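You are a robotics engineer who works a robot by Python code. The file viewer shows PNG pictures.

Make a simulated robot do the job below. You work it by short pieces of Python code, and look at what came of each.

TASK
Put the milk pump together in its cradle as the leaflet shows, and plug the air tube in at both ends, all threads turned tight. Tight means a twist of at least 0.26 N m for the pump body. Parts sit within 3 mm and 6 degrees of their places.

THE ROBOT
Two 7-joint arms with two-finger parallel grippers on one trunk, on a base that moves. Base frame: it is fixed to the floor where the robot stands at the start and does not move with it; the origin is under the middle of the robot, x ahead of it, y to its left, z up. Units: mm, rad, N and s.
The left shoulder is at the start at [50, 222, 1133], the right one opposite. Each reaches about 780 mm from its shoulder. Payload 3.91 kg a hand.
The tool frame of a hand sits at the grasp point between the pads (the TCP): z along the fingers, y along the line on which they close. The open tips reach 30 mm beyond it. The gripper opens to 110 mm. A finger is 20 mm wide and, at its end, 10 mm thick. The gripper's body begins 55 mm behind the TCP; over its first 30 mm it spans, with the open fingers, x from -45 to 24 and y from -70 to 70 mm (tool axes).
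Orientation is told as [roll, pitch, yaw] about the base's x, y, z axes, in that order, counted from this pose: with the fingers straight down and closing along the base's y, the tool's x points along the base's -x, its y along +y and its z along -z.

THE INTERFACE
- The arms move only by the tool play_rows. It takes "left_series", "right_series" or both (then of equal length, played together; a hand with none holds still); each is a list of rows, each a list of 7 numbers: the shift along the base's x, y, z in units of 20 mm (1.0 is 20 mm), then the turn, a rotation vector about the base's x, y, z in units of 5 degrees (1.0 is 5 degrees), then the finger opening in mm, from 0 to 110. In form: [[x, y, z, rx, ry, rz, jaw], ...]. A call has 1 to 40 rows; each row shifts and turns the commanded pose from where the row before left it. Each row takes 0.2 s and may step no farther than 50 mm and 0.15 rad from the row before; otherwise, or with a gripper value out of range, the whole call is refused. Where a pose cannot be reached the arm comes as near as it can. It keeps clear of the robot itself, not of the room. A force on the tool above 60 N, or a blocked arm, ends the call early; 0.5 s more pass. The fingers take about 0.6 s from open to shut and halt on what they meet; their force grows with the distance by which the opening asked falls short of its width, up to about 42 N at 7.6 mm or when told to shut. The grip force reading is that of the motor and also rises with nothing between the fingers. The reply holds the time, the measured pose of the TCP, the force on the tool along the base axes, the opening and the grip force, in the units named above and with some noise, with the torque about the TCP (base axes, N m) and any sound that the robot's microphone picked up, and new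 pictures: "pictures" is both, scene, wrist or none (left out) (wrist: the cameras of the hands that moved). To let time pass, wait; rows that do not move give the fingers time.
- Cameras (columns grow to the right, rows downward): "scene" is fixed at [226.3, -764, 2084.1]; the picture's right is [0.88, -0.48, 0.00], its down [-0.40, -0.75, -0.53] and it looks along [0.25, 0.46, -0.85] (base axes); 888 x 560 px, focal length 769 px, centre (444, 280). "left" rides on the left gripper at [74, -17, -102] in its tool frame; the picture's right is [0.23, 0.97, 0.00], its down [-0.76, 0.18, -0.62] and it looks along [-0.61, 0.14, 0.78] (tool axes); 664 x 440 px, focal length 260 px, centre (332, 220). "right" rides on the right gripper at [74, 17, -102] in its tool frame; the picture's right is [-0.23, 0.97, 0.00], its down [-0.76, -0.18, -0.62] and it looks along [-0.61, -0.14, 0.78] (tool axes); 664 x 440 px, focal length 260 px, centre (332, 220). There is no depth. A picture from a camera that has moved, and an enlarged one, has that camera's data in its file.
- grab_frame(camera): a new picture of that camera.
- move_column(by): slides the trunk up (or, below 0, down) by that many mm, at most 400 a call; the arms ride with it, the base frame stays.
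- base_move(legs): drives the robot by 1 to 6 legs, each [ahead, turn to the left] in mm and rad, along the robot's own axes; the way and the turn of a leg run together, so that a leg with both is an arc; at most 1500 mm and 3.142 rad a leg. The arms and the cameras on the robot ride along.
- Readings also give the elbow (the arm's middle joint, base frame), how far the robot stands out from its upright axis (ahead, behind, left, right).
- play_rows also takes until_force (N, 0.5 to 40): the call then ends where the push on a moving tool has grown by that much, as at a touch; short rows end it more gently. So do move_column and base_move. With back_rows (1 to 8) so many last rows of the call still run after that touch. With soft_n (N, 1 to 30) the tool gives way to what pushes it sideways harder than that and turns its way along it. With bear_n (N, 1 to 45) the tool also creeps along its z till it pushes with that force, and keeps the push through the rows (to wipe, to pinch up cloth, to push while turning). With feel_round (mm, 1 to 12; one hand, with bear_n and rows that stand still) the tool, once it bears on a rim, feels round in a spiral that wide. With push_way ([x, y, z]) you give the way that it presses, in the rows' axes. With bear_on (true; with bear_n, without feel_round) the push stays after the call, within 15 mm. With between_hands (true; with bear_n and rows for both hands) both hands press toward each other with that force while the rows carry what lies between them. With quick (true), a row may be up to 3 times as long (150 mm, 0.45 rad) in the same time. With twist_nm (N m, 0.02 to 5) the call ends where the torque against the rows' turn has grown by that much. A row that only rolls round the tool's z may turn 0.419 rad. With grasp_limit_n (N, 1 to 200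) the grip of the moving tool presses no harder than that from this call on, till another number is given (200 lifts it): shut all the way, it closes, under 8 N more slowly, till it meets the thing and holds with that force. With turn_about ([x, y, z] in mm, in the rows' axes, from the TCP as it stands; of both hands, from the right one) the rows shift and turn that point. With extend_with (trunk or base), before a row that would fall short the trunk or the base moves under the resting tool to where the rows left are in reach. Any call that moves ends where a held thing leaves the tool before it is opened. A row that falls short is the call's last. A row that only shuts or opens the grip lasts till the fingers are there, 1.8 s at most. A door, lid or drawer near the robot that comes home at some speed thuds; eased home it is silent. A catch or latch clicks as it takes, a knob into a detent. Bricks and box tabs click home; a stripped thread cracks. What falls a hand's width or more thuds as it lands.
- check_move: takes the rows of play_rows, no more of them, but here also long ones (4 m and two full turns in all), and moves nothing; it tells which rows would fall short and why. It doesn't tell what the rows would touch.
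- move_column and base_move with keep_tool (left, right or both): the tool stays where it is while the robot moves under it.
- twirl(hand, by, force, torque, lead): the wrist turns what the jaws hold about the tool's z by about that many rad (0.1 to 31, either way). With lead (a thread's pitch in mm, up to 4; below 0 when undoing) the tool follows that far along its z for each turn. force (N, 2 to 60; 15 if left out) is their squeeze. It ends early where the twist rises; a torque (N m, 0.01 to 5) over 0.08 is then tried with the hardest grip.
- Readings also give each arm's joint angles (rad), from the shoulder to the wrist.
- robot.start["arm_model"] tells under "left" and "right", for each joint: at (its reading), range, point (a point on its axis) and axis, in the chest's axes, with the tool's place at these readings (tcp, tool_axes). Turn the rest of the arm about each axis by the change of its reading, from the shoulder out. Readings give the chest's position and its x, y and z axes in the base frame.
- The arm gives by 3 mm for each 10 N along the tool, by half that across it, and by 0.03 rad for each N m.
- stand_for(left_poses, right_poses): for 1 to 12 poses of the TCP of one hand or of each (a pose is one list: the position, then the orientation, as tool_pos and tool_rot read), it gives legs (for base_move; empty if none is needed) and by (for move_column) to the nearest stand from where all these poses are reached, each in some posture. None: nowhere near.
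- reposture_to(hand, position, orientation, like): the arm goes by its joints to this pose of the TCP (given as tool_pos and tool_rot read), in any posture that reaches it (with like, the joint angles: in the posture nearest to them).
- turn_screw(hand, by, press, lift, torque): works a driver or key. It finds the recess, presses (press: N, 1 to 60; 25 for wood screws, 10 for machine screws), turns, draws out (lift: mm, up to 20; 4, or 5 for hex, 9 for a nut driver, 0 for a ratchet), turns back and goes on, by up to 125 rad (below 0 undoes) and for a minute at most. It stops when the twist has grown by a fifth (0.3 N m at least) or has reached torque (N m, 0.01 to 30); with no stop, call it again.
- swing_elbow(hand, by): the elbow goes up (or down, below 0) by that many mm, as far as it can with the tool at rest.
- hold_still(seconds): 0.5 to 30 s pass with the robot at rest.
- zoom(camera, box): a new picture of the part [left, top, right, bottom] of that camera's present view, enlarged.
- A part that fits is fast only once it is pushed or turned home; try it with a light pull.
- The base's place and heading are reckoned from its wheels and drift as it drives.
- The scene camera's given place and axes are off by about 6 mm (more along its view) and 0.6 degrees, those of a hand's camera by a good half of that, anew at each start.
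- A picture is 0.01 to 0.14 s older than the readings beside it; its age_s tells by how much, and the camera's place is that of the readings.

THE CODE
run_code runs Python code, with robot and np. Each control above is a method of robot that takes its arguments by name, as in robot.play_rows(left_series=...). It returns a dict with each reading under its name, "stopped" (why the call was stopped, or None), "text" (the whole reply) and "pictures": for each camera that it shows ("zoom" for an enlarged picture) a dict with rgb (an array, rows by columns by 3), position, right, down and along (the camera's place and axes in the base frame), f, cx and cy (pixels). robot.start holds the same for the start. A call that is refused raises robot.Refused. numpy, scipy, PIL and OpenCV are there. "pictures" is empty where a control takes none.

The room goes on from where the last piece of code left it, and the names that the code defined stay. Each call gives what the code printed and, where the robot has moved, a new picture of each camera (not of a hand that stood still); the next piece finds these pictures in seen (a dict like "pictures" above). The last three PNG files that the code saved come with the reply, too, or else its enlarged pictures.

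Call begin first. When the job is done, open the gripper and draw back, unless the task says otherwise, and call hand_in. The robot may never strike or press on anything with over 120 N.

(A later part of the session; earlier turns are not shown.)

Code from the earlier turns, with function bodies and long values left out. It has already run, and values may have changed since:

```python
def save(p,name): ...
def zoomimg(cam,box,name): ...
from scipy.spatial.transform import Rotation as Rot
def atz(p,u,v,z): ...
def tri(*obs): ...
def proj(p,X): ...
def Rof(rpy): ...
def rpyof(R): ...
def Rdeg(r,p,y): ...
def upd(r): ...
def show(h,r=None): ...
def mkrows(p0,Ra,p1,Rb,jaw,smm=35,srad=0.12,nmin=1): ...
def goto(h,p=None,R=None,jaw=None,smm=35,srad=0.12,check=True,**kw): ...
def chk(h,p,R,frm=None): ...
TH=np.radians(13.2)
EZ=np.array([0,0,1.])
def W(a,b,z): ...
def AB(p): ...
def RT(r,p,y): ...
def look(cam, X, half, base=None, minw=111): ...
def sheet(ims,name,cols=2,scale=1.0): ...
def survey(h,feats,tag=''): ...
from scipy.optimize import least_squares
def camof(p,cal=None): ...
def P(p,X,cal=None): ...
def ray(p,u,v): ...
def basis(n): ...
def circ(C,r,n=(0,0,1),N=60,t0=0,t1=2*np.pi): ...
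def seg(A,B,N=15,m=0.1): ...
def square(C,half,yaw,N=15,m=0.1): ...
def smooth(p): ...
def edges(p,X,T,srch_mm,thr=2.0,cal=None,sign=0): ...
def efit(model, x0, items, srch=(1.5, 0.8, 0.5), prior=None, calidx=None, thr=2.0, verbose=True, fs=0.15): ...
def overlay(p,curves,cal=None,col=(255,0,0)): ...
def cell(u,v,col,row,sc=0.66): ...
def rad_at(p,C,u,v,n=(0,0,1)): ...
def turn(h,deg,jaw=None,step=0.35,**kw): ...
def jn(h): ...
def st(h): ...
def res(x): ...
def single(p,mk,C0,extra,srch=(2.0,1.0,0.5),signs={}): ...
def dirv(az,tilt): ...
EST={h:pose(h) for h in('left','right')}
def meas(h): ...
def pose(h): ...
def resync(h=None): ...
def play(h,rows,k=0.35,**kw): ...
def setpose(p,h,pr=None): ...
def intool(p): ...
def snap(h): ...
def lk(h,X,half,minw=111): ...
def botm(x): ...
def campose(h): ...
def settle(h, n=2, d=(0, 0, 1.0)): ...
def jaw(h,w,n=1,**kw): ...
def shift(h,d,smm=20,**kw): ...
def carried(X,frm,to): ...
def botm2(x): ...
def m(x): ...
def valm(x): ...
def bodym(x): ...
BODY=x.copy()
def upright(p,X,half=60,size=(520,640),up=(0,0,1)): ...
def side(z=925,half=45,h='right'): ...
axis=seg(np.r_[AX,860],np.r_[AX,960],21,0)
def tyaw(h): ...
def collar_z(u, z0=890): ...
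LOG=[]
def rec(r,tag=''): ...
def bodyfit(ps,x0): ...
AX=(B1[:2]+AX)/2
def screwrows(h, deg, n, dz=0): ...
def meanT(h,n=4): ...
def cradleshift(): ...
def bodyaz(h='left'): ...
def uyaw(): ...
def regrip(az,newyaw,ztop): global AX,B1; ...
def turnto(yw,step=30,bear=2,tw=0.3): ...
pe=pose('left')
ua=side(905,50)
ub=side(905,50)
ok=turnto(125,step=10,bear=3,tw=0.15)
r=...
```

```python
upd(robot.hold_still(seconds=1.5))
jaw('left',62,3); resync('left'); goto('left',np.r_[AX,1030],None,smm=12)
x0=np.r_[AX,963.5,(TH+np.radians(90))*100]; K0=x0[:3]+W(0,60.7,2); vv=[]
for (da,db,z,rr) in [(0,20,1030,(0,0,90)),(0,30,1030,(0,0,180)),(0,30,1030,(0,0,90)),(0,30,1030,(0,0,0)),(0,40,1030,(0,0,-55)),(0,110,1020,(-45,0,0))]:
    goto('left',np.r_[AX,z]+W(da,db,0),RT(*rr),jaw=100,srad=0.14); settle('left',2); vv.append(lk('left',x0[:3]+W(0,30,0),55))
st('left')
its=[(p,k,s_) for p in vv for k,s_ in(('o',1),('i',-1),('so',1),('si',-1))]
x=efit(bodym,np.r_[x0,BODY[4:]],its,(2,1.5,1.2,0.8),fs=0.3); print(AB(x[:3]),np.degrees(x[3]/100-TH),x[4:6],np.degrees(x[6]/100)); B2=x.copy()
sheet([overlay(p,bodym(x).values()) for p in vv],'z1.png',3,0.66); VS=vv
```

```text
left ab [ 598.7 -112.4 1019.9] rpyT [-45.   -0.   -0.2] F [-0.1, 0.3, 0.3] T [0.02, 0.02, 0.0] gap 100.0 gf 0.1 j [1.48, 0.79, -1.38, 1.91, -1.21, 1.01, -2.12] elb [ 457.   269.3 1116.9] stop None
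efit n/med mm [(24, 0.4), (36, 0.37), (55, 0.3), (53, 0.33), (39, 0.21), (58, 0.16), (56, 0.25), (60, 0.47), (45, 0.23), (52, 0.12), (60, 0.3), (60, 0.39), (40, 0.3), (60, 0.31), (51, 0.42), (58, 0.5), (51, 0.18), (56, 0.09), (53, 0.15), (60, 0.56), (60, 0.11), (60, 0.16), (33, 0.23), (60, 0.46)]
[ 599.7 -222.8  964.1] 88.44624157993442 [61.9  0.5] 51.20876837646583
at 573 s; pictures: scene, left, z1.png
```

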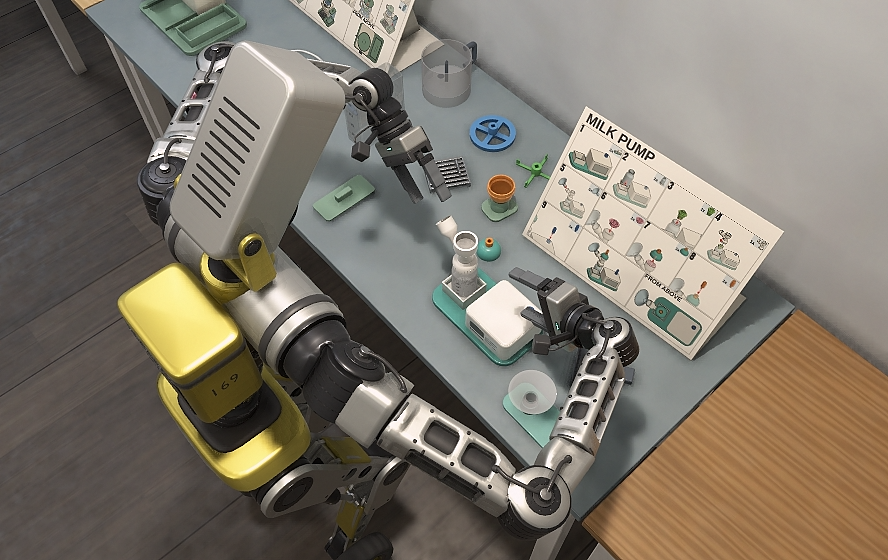

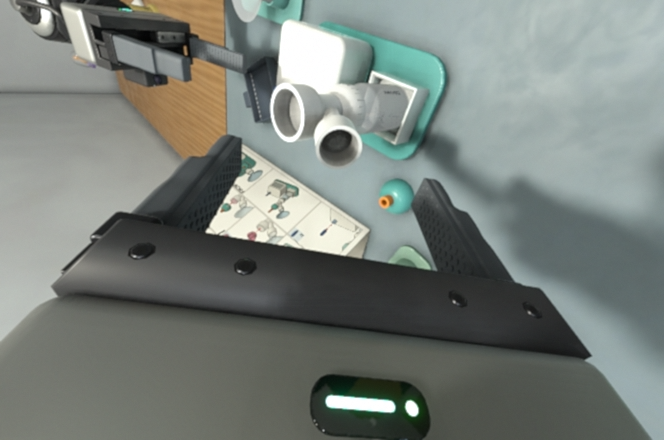

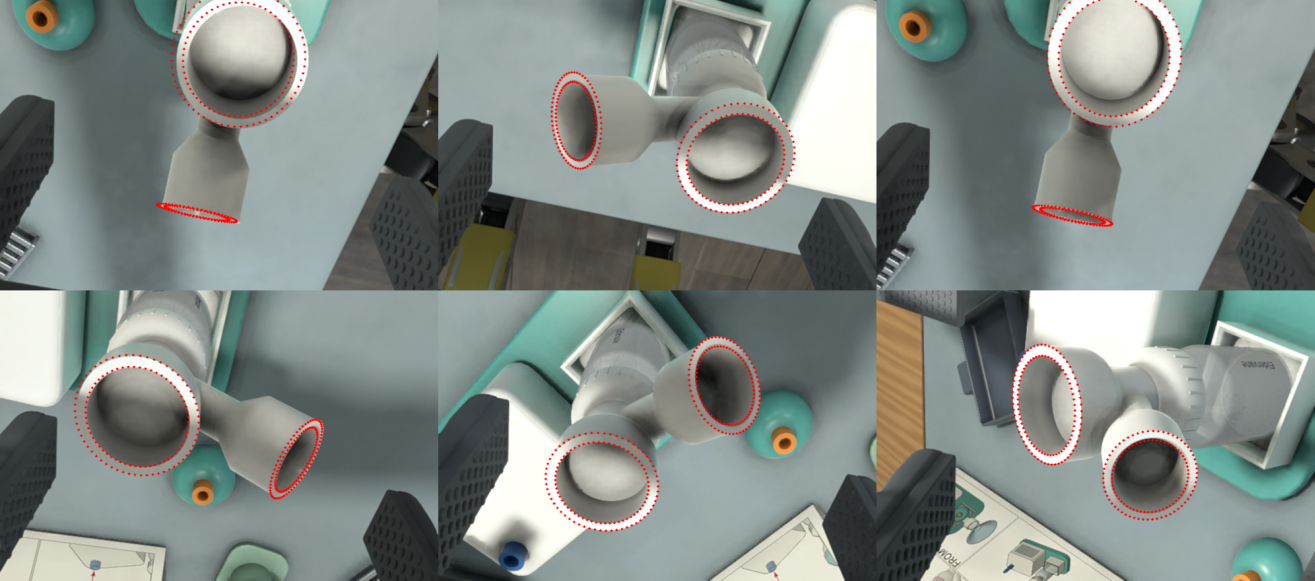

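```python
goto('left',W(560,20,1050),RT(-20,0,0)); st('left')
resync('right')
goto('right',W(560,-470,1000),RT(20,0,-10),jaw=110); st('right')
SH0=W(521.8,-476.5,850); vv=[]
for (a,b,z,rr) in [(530,-477,960,(0,0,-10)),(522,-490,960,(0,0,-90)),(530,-477,960,(0,0,-170)),(522,-500,950,(0,0,-90)),(522,-540,910,(0,40,-90))]:
    goto('right',W(a,b,z),RT(*rr),srad=0.14); settle('right',2); st('right'); vv.append(lk('right',SH0-[0,0,15],60))
sheet([overlay(p,[circ(SH0,43)]) for p in vv],'z1.png',2); VSH=vv
```

```text
left ab [ 559.8   20.3 1049.8] rpyT [-20.1  -0.1   0.1] F [-0.7, 0.2, 0.1] T [-0.02, 0.04, -0.01] gap 100.0 gf 0.1 j [1.69, 1.03, -1.39, 2.05, -1.21, 1.48, -2.09] elb [ 397.8  318.8 1158.7] stop None
right ab [ 560.  -470.4 1000.4] rpyT [ 20.    0.  -10.1] F [0.5, 1.1, -0.2] T [-0.02, 0.0, -0.02] gap 110.0 gf 0.0 j [1.08, 1.4, -0.88, 1.97, -1.31, 1.55, -2.39] elb [ 296.9 -666.  1114.5] stop None
right ab [ 530.3 -477.6  960.4] rpyT [  0.    0.3 -10. ] F [-0.6, 0.4, -0.5] T [-0.02, 0.0, 0.0] gap 110.0 gf 0.0 j [1.07, 1.35, -0.96, 2.14, -1.6, 1.73, -2.21] elb [ 310.2 -658.2 1108.1] stop None
right ab [ 521.4 -489.3  960.2] rpyT [ -0.1  -0.4 -89.9] F [0.2, 0.5, 0.1] T [0.02, 0.04, -0.02] gap 110.0 gf 0.0 j [1.02, 1.4, -0.92, 2.16, -1.59, 1.71, -0.85] elb [ 297.4 -661.7 1112.5] stop None
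right ab [ 530.5 -477.3  960.7] rpyT [  -0.     0.  -170.2] F [0.2, -0.4, 0.1] T [-0.02, 0.02, 0.0] gap 110.0 gf 0.1 j [1.05, 1.35, -0.95, 2.14, -1.6, 1.72, 0.59] elb [ 311.5 -660.9 1108. ] stop None
right ab [ 522.1 -500.5  950. ] rpyT [  0.2   0.3 -90. ] F [0.1, -1.0, 0.5] T [0.0, 0.0, 0.0] gap 110.0 gf 0.1 j [0.98, 1.44, -0.93, 2.14, -1.6, 1.65, -0.9] elb [ 284.1 -664.2 1117. ] stop None
right ab [ 522.5 -539.8  910.6] rpyT [  0.2  39.6 -89.5] F [-0.3, 0.1, 0.1] T [0.0, 0.02, -0.01] gap 110.0 gf 0.1 j [0.79, 1.6, -1.08, 1.7, -0.86, 1.28, -1.68] elb [ 245.9 -669.3 1135.8] stop None
at 592 s; pictures: scene, right, left, z1.png
```

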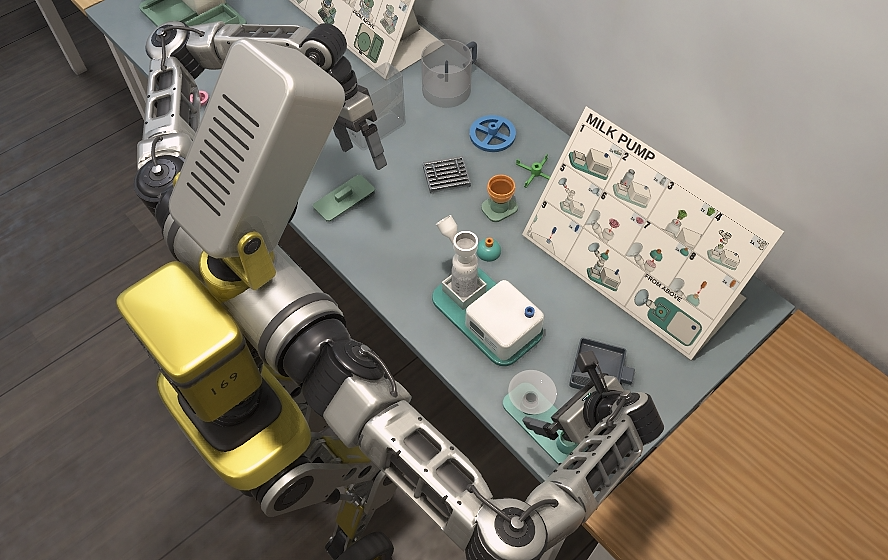

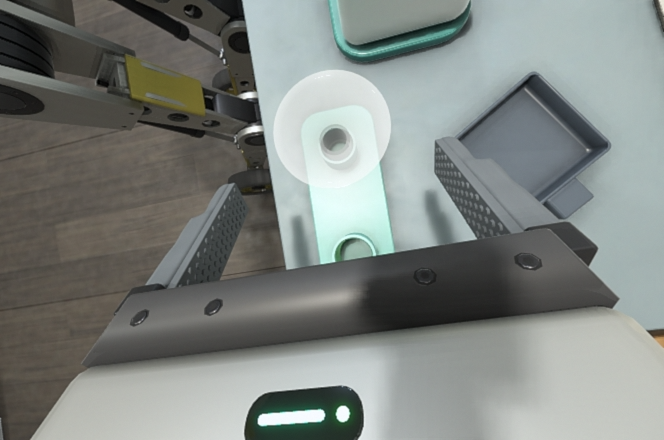

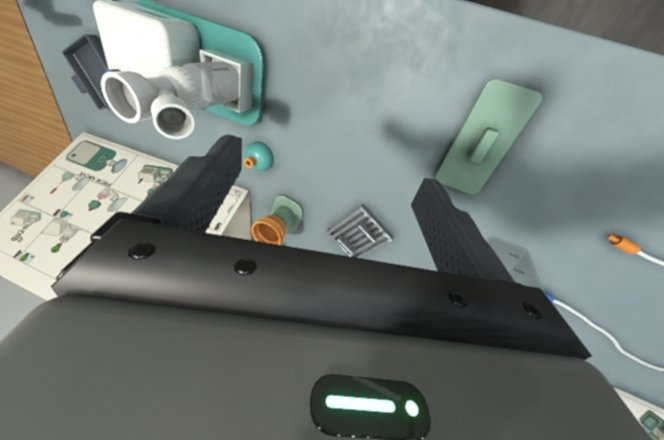

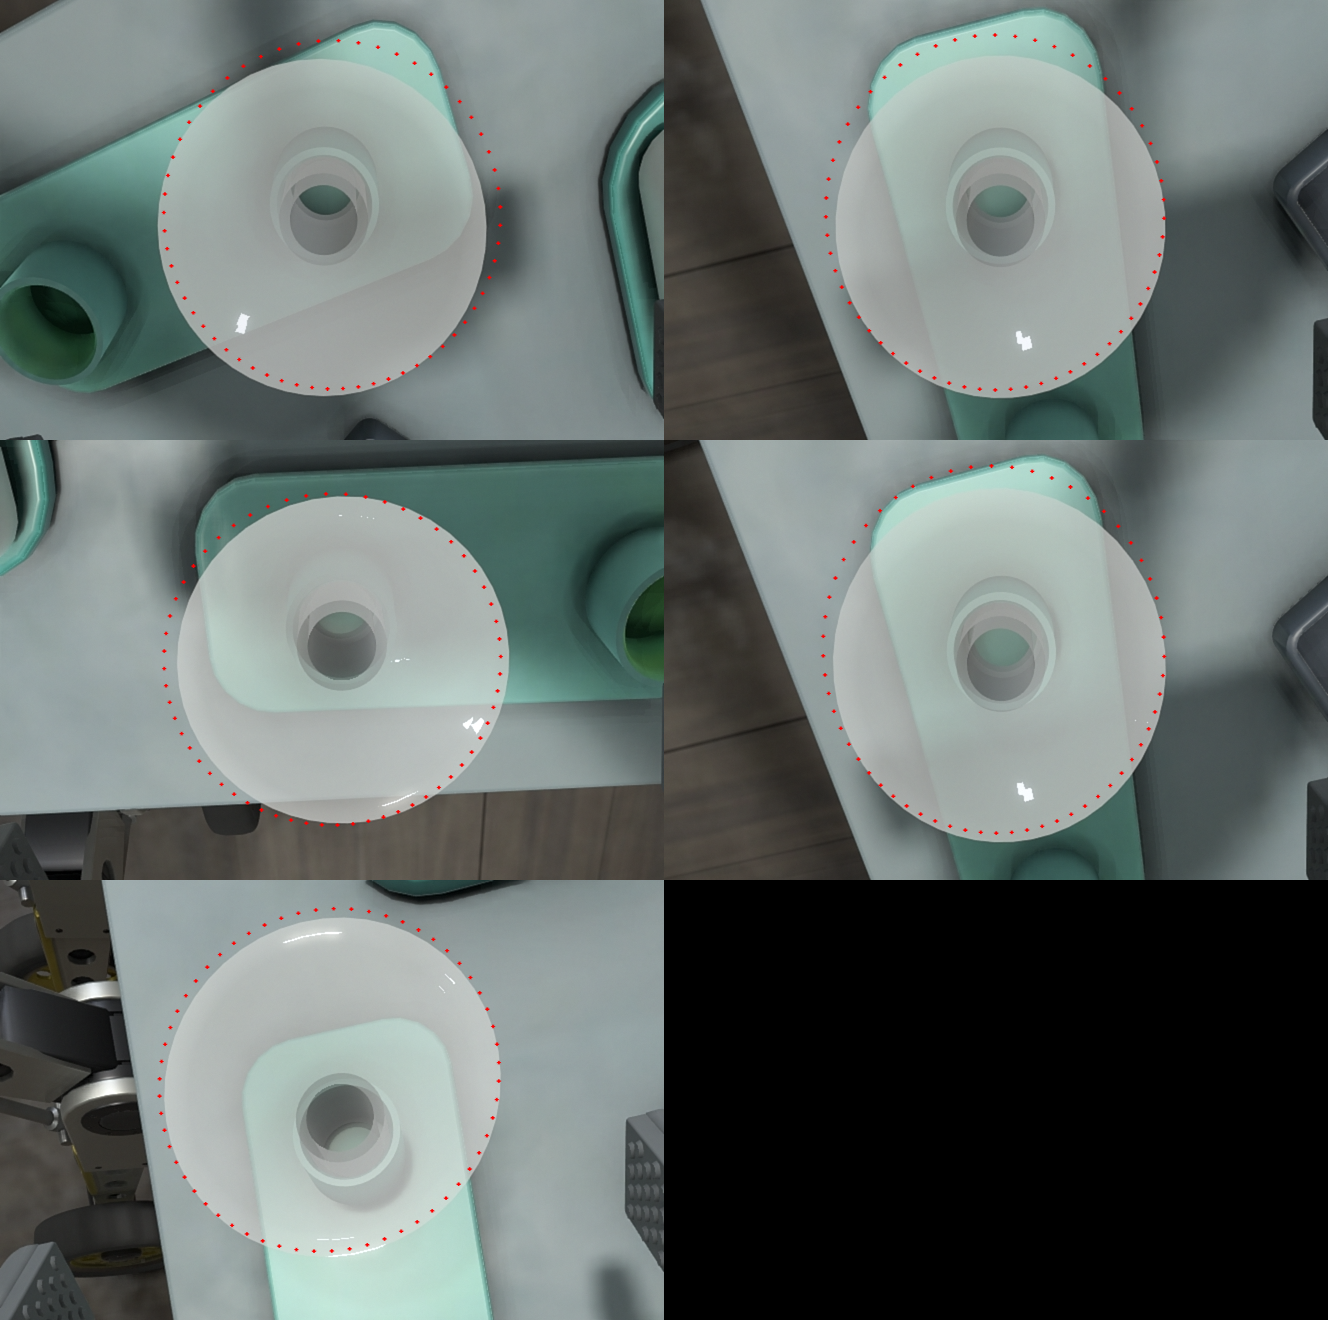

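```python
def ptfit(model,x0,pts,prior=None):
    # pts: (picture,name,u,v): distance of clicked points to projected curves
    def rs(x):
        M=model(x);o=[]
        for p,nm,u,v in pts:
            X,T=M[nm];uv=P(p,X);j=np.argmin(np.linalg.norm(uv-[u,v],axis=1));t=P(p,X[j]+0.05*T[j])[0]-uv[j];t/=np.linalg.norm(t)
            o.append((t[1]*(uv[j,0]-u)-t[0]*(uv[j,1]-v))*np.linalg.norm(X[j]-p['position'])/p['f'])
        return np.r_[o,prior(x)] if prior else np.array(o)
    s=least_squares(rs,x0,diff_step=1e-4,x_scale=1.0); print('ptfit rms',round(float(np.sqrt(np.mean(s.fun**2))),2)); return s.x
def nrm(a,b): n=np.array([a/100,b/100,1.]); return n/np.linalg.norm(n)
def shm(x):
    n=nrm(x[3],x[4]); return {'rim':circ(x[:3],x[5],n,N=180),'ti':circ(x[:3]-x[6]*n,x[7],n),'to':circ(x[:3]-x[8]*n,x[9],n)}
cl={0:[(158,228),(486,228),(322,59),(325,395)],1:[(836,228),(1165,228),(1000,56),(1000,397)],2:[(177,660),(509,660),(343,496),(343,823)],3:[(833,665),(1166,665),(1000,488),(1000,842)],4:[(164,1090),(500,1085),(340,917),(330,1256)]}
ti={0:[(290,220),(357,220),(324,255)],1:[(967,222),(1034,222),(1000,256)],2:[(308,646),(376,646),(342,680),(342,612)],3:[(967,667),(1034,667),(1000,701)],4:[(306,1117),(374,1115),(340,1084)]}
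to={0:[(324,265)],1:[(1000,266)],2:[(297,645),(387,645),(342,690),(342,600)],3:[(1000,711)],4:[(342,1073),(296,1115)]}
pts=[(VSH[i],nm,u-664*(i%2),v-440*(i//2)) for nm,dd in(('rim',cl),('ti',ti),('to',to)) for i,l in dd.items() for u,v in l]
x=ptfit(shm,[*W(523,-479,851),0.1,0.1,42,30,10,30,13],pts); print(AB(x[:3]),x[3:])
x=efit(shm,x,[(p,k) for p in VSH for k in('rim','ti','to')],(1.2,0.8),thr=0.8,fs=0.3); print(AB(x[:3]),x[3:]); SH=x.copy()
sheet([overlay(p,shm(x).values()) for p in VSH],'z1.png',3,0.66)
```

```text
ptfit rms 0.19
[ 522.7 -479.4  852.5] [ 0.3 -0.2 41.8 24.   9.4 24.4 12.5]
efit n/med mm [(180, 0.17), (60, 0.21), (60, 0.19), (180, 0.17), (60, 0.15), (60, 0.17), (180, 0.14), (60, 0.12), (60, 0.11), (180, 0.08), (60, 0.09), (60, 0.11), (180, 0.07), (60, 0.07), (60, 0.07)]
[ 522.6 -479.4  852.6] [ 0.1 -0.  41.9 24.   9.4 23.9 12.4]
at 592 s; pictures: z1.png
```

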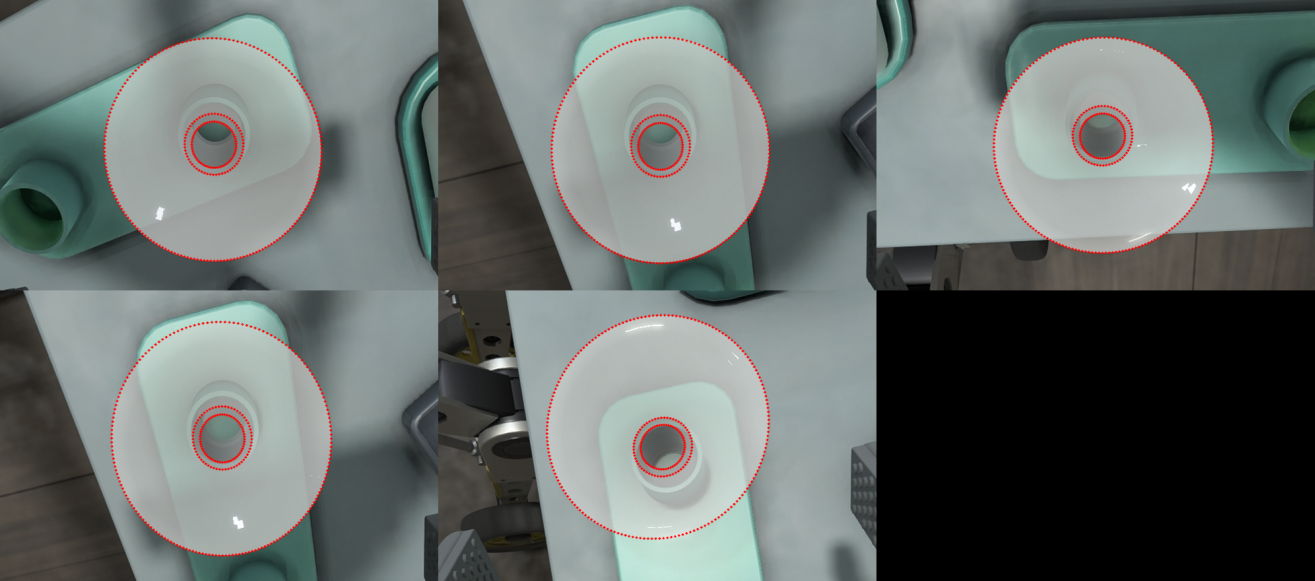

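```python
Rg=RT(0,50,-90); pgS=SH[:3]-5*Rg[:,2]
nK=dirv(B2[3]/100,np.radians(51.7)); K=B2[:3]+np.array([B2[4]*np.cos(B2[3]/100),B2[4]*np.sin(B2[3]/100),B2[5]]); print(AB(K),AB(nK*100))
Rturn=Rot.from_rotvec(np.cross(EZ,nK)/np.linalg.norm(np.cross(EZ,nK))*np.arccos(nK[2])).as_matrix()
Ri=Rturn@Rg
goto('right',pgS-55*Rg[:,2],Rg); st('right')
rows=mkrows(*pose('right'),K+85*nK+[0,0,20],Ri,110,50,0.15); print(robot.check_move(right_series=rows)['text'])
goto('right',pgS-20*Rg[:,2],Rg,smm=10); settle('right',3); goto('right',pgS,Rg,smm=5,until_force=3); st('right')
p=lk('right',SH[:3],60); save(dict(rgb=overlay(p,shm(SH).values())),'z1.png')
```

```text
[ 601.4 -161.   964.5] [ 2.1 78.4 62. ]
right ab [ 523.  -525.6  890.7] rpyT [  0.1  50.1 -90. ] F [0.6, -0.2, 0.4] T [-0.01, -0.01, 0.0] gap 110.0 gf 0.1 j [0.73, 1.55, -1.13, 1.61, -0.67, 1.26, -1.85] elb [ 255.9 -672.3 1126.4] stop None
every row is in reach
right ab [ 522.5 -483.1  855.9] rpyT [ -0.1  49.9 -90.2] F [-0.6, -0.3, 0.3] T [-0.01, -0.01, -0.06] gap 110.0 gf 0.0 j [0.68, 1.49, -1.16, 1.7, -0.73, 1.11, -1.8] elb [ 268.7 -664.7 1108.6] stop None
at 597 s; pictures: scene, right, z1.png
```

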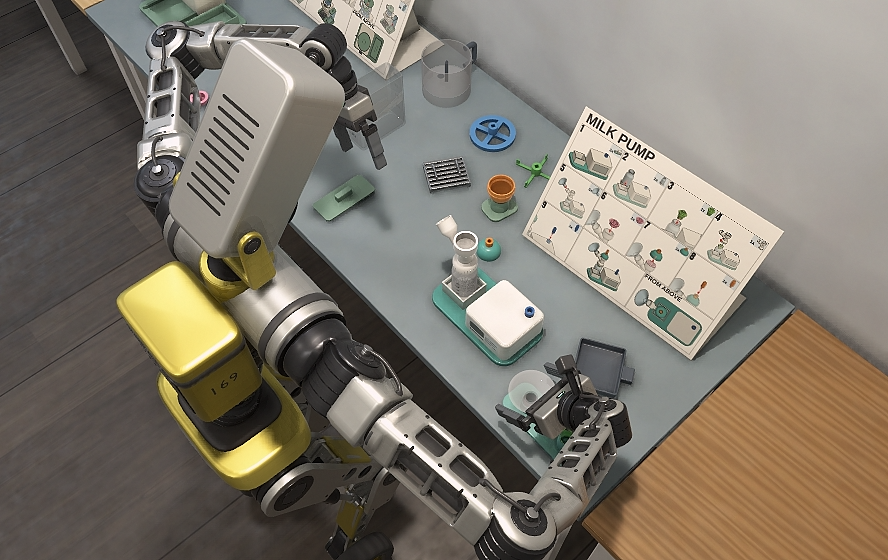

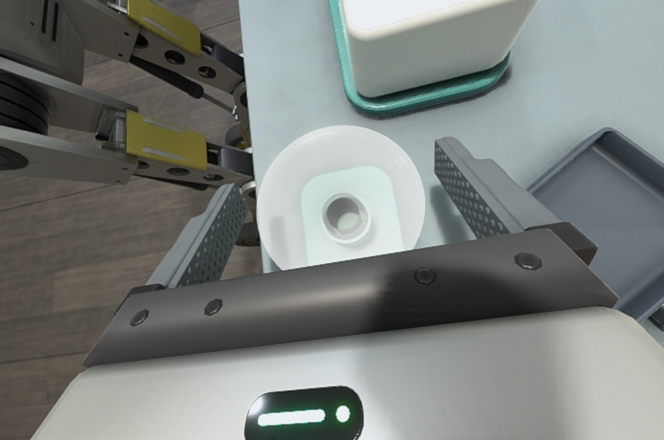

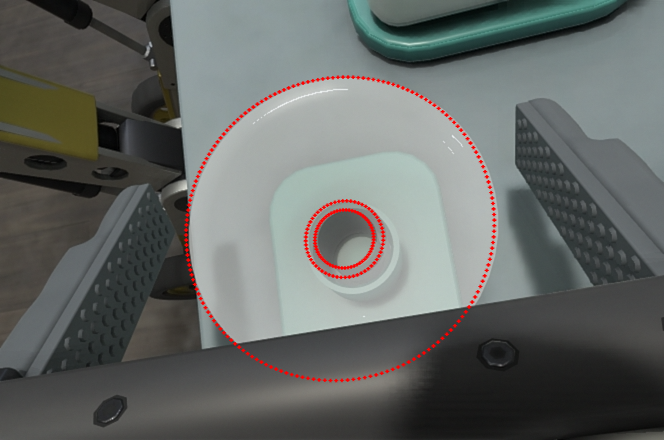

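```python
jaw('right',90,3); jaw('right',0,8,grasp_limit_n=28); st('right')
gS=pose('right'); pa=lk('right',SH[:3],60)
shift('right',[0,0,10],smm=2,until_force=5); st('right'); pb_=lk('right',SH[:3]+[0,0,10],60)
sheet([overlay(pa,shm(SH).values()),overlay(pb_,[carried(c[0],gS,pose('right')) for c in shm(SH).values()])],'z1.png')
```

```text
right ab [ 522.5 -483.1  855.9] rpyT [ -0.1  49.9 -90.2] F [-0.7, -1.7, 0.4] T [0.01, -0.04, 0.01] gap 82.3 gf 24.3 j [0.68, 1.48, -1.16, 1.7, -0.74, 1.12, -1.8] elb [ 269.2 -668.2 1106.6] stop None
right ab [ 522.  -483.   865.5] rpyT [ -0.2  49.8 -90.1] F [0.3, -0.8, -0.2] T [-0.01, 0.0, 0.04] gap 82.3 gf 24.3 j [0.7, 1.5, -1.15, 1.71, -0.73, 1.13, -1.78] elb [ 263.9 -668.1 1114.6] stop None
at 603 s; pictures: scene, right, z1.png
```

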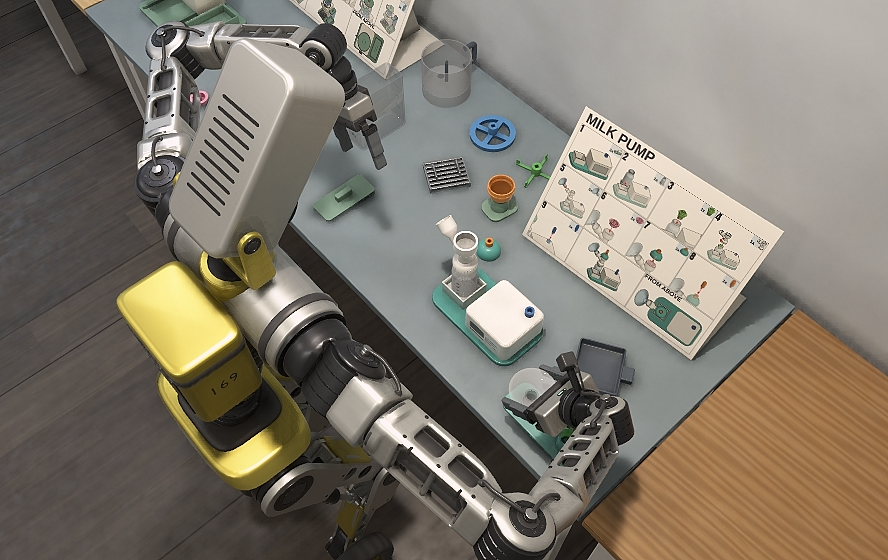

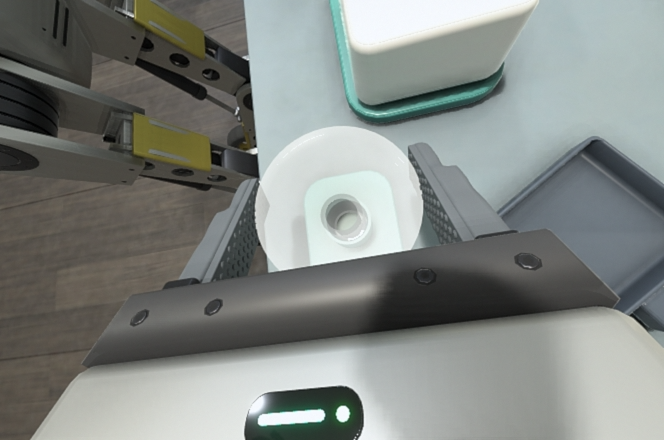

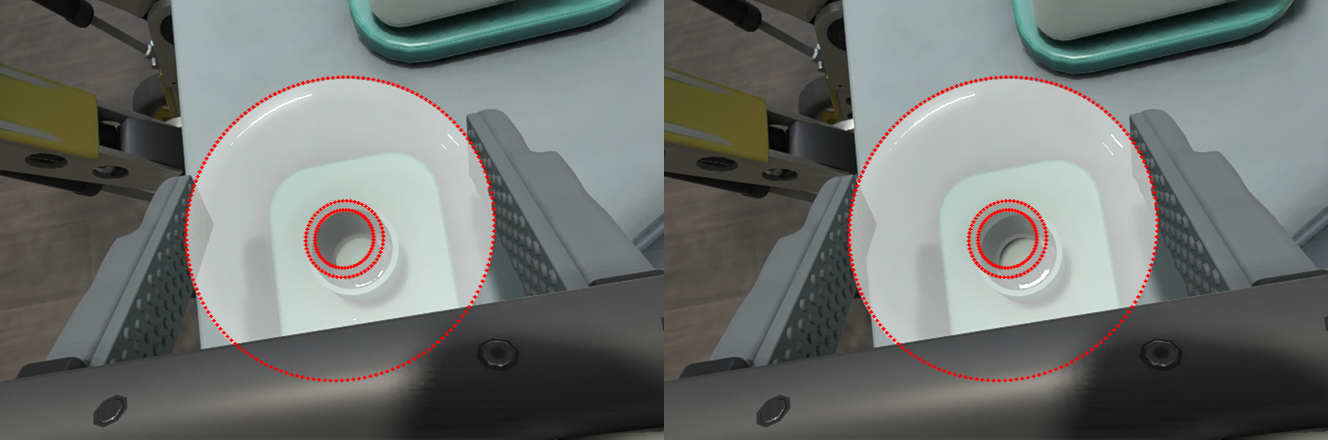

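```python
shift('right',[0,0,50],smm=5,until_force=5); shift('right',[0,0,180],smm=30)
Ct=gS[1].T@(SH[:3]-gS[0]); nt=gS[1].T@EZ; print(Ct,nt)
def align(Rref,nt,nw):
    a=Rref@nt; v=np.cross(a,nw); s_=np.linalg.norm(v)
    return Rot.from_rotvec(v/s_*np.arcsin(s_)).as_matrix()@Rref if s_>1e-9 else Rref
Ri=align(Ri,nt,nK)
goto('right',W(580,-300,1095),Ri,smm=25,srad=0.08); st('right')
pre=K+115*nK-Ri@Ct
goto('right',np.r_[pre[:2],1095],Ri,smm=25); goto('right',pre,Ri,smm=12); settle('right',2); st('right')
p=lk('right',K+115*nK,60)
cur=[carried(c[0],gS,pose('right')) for c in shm(SH).values()]
resync('left')
q=lk('left',K+55*nK,80)
sheet([overlay(p,cur+[circ(K,13.4,nK)]),overlay(q,cur+[circ(K,13.4,nK)])],'z1.png')
```

```text
[-0.1  0.2  5. ] [ 0.8 -0.  -0.6]
right ab [ 580.1 -300.1 1094.6] rpyT [ -1.2  -1.8 -90.5] F [1.4, 0.7, 0.1] T [0.0, -0.01, -0.02] gap 82.3 gf 24.4 j [1.82, 0.68, -1.37, 1.83, -1.28, 1.9, -0.35] elb [ 470.5 -546.2 1195.5] stop None
right ab [ 604.2  -70.9 1040. ] rpyT [ -1.   -1.8 -90.3] F [0.3, 0.1, -0.3] T [0.0, 0.05, -0.03] gap 82.3 gf 23.6 j [1.84, -0.04, -1.59, 1.28, -1.29, 1.65, -0.24] elb [ 520.  -337.3 1211.4] stop None
at 615 s; pictures: scene, right, z1.png
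```

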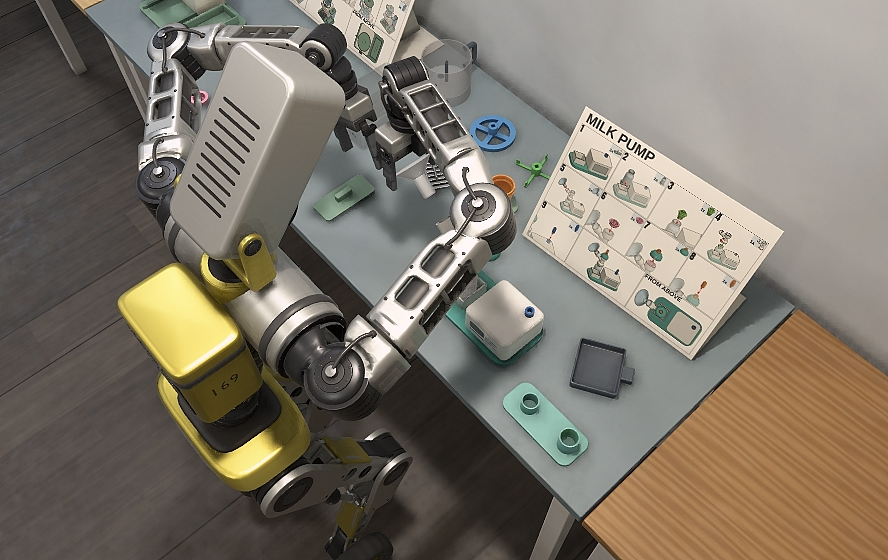

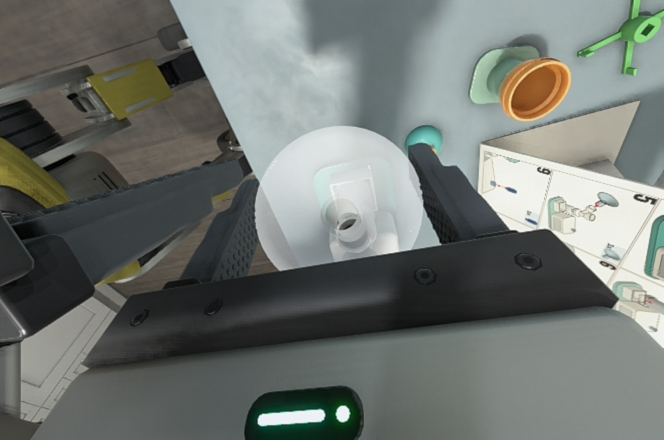

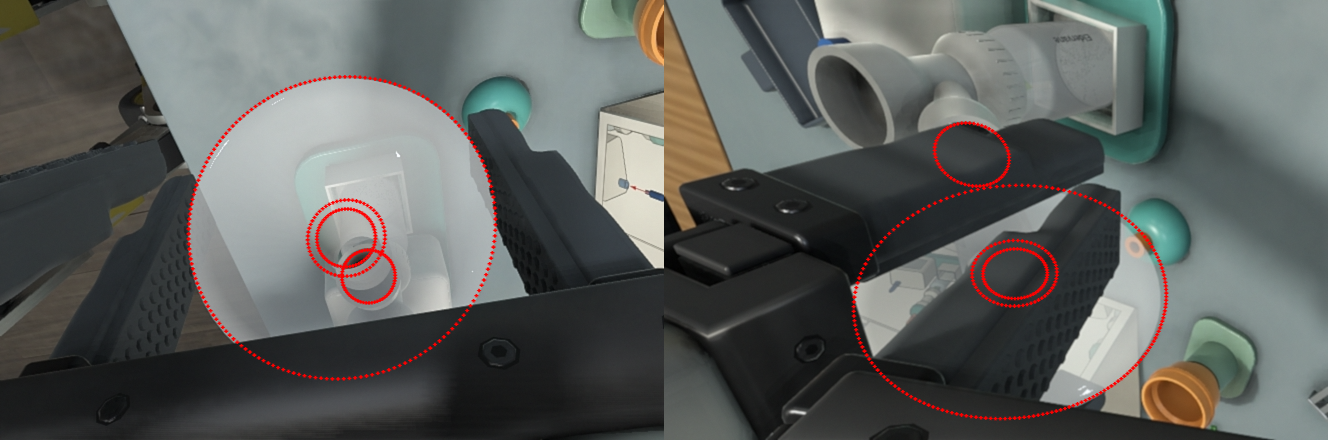

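```python
st('left')
shift('left',W(-20,90,0),smm=10,until_force=6); st('left'); st('right')
goto('left',W(520,90,960),RT(-60,0,20),srad=0.1,until_force=10); settle('left',2); st('left')
q=lk('left',K+50*nK,75)
cur=[carried(c[0],gS,pose('right')) for c in shm(SH).values()]
u=upright(q,K+50*nK,70,size=(800,640))
sheet([overlay(u,cur+[circ(K,13.4,nK),seg(K,K+120*nK,13,0)])],'z1.png',1)
```

```text
left ab [ 560.3   19.7 1049.2] rpyT [-20.3  -0.2   0.3] F [-1.2, 0.1, -0.6] T [0.0, 0.03, 0.02] gap 100.0 gf 0.0 j [1.69, 1.03, -1.37, 2.04, -1.21, 1.5, -2.08] elb [ 402.   315.3 1157.7] stop None
left ab [ 540.   109.6 1049.1] rpyT [-20.3  -0.2   0.3] F [0.0, -0.5, -0.4] T [0.01, -0.01, 0.01] gap 100.0 gf 0.0 j [1.65, 1.31, -1.32, 2.06, -1.15, 1.59, -2.33] elb [ 328.2  353.2 1146. ] stop None
right ab [ 604.2  -70.9 1040. ] rpyT [ -1.   -1.8 -90.3] F [0.1, 0.1, 0.0] T [-0.03, 0.01, 0.0] gap 82.3 gf 24.2 j [1.84, -0.04, -1.59, 1.28, -1.29, 1.65, -0.23] elb [ 520.  -337.3 1211.4] stop None
left ab [519.   90.3 960.6] rpyT [-59.7  -0.2  19.9] F [0.6, 0.1, -0.3] T [0.0, -0.01, -0.03] gap 100.0 gf 0.0 j [1.29, 1.7, -1.61, 2.22, -0.68, 0.67, -2.91] elb [ 213.7  371.2 1134.9] stop None
at 624 s; pictures: scene, left, z1.png
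```

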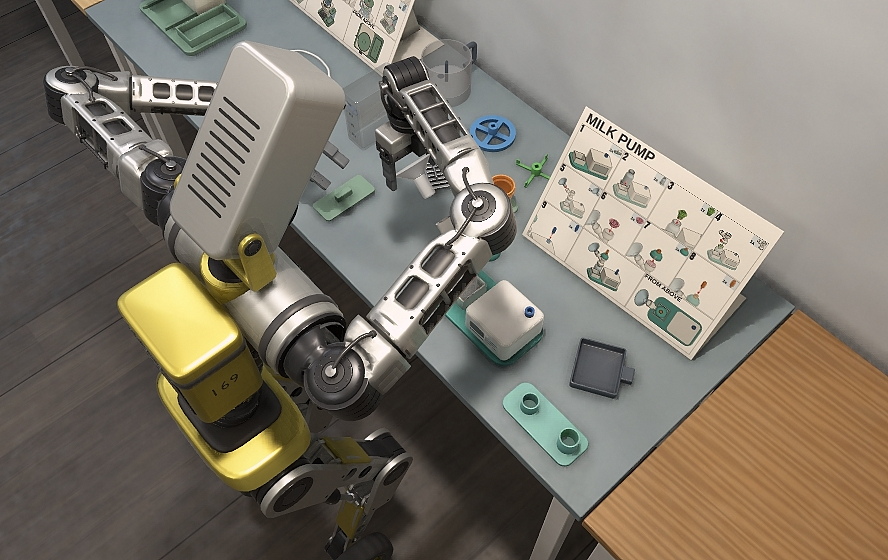

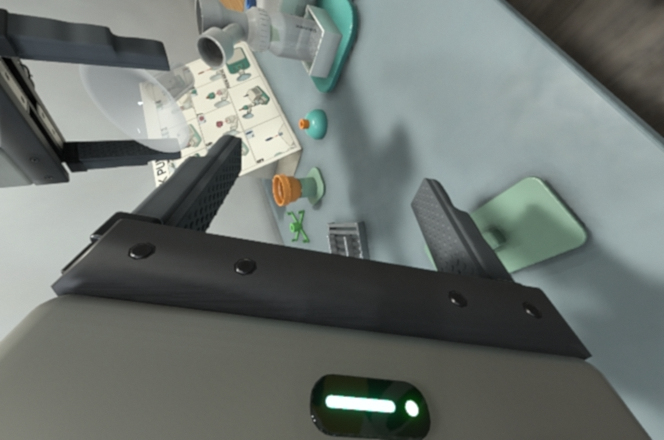

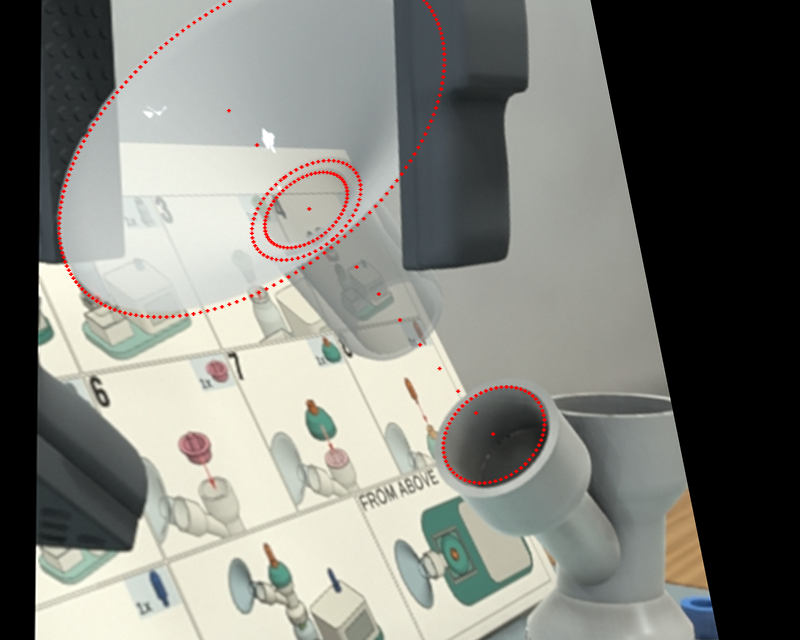

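```python
def shnow():
    p,R=pose('right'); return p+R@Ct,R@nt
def shcur(Ls=62):
    C,n=shnow(); return [circ(C,41.9,n,N=120),circ(C-24*n,12.4,n),circ(C-Ls*n,12.4,n)]
goto('right',K+73*nK-Ri@Ct,Ri,smm=6,until_force=3); settle('right',3,nK); goto('right',K+71*nK-Ri@Ct,Ri); st('right')
C,n=shnow(); print(AB(C-K-71*nK),AB((n-nK)*1000))
q=lk('left',K+15*nK,40); u=upright(q,K+15*nK,36,size=(660,640))
p=lk('right',K+20*nK,30); v=upright(p,K+20*nK,30,size=(660,640))
sheet([u,overlay(u,shcur()+[circ(K,13.4,nK)]),v,overlay(v,shcur()+[circ(K,13.4,nK),circ(K,16.6,nK)])],'z1.png',2)
```

```text
right ab [ 602.8 -105.5 1014.1] rpyT [ -1.2  -1.7 -90.7] F [-0.2, -0.3, -0.2] T [-0.01, -0.01, 0.0] gap 82.3 gf 23.8 j [1.8, 0.09, -1.62, 1.44, -1.33, 1.6, -0.21] elb [ 525.8 -377.4 1201.1] stop None
[-0.  -0.5  0.6] [-0.1 -0.7  0.9]
at 628 s; pictures: scene, right, z1.png
```

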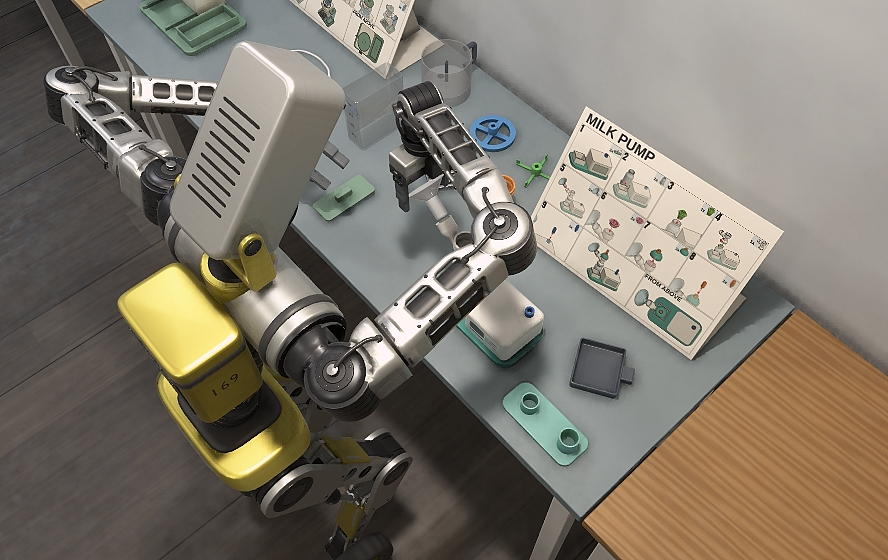

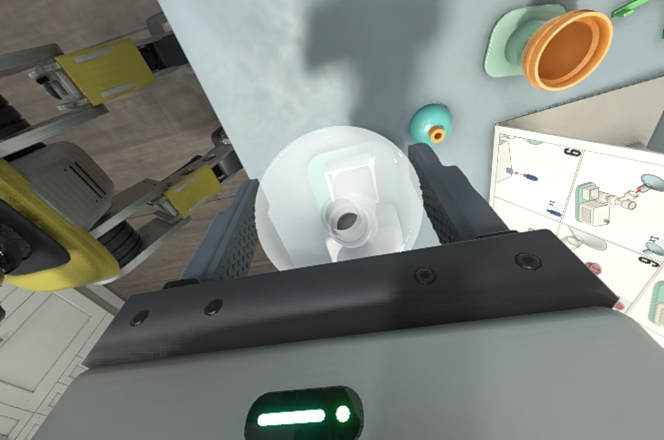

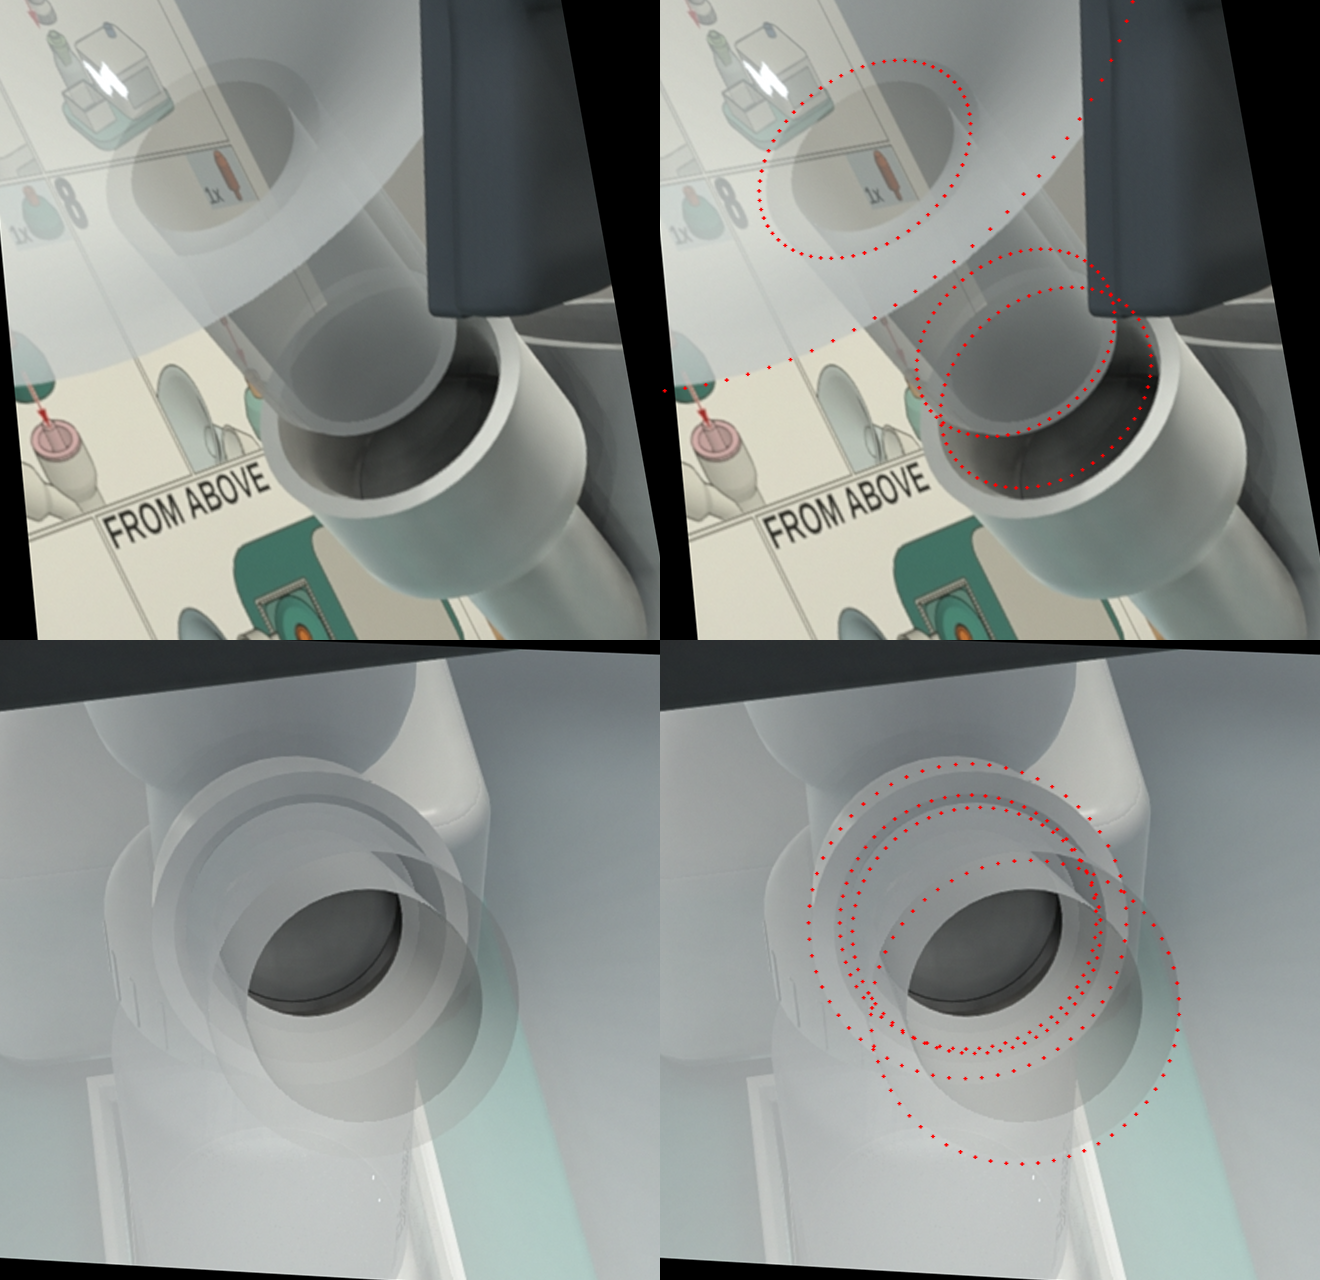

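```python
eup=EZ-nK*nK[2]; eup/=np.linalg.norm(eup); esd=np.cross(eup,nK)
def depth():
    p=meas('right')[0]; R=pose('right')[1]; d=p+R@Ct-K; return np.array([d@nK,d@eup,d@esd])
shift('right',-1.4*eup-3*nK,smm=2)
r=shift('right',-36*nK,smm=1.2,until_force=3); st('right'); print(depth())
q=lk('left',K+5*nK,50); u=upright(q,K+5*nK,45,size=(660,640))
p=lk('right',K+10*nK,30); v=upright(p,K+10*nK,30,size=(660,640))
sheet([u,v],'z1.png',2)
```

```text
STOPPED: stopped in row 12 (right hand): the force on the tool changed by as much as was asked; the commanded pose now lies on the row's line, as far along as the tool got
right ab [ 602.4 -115.4 1005.6] rpyT [ -1.1  -1.7 -90.8] F [-1.1, 0.7, 0.9] T [-0.03, 0.02, 0.0] gap 82.3 gf 24.0 j [1.79, 0.12, -1.64, 1.48, -1.34, 1.59, -0.2] elb [ 523.8 -387.  1196.5] stop stopped in row 12 (right hand): the force on the tool changed by as much as was asked; the commanded pose now lies on the row's line, as far along as the tool got
[57.9  0.3  0.2]
at 632 s; pictures: scene, right, z1.png
```

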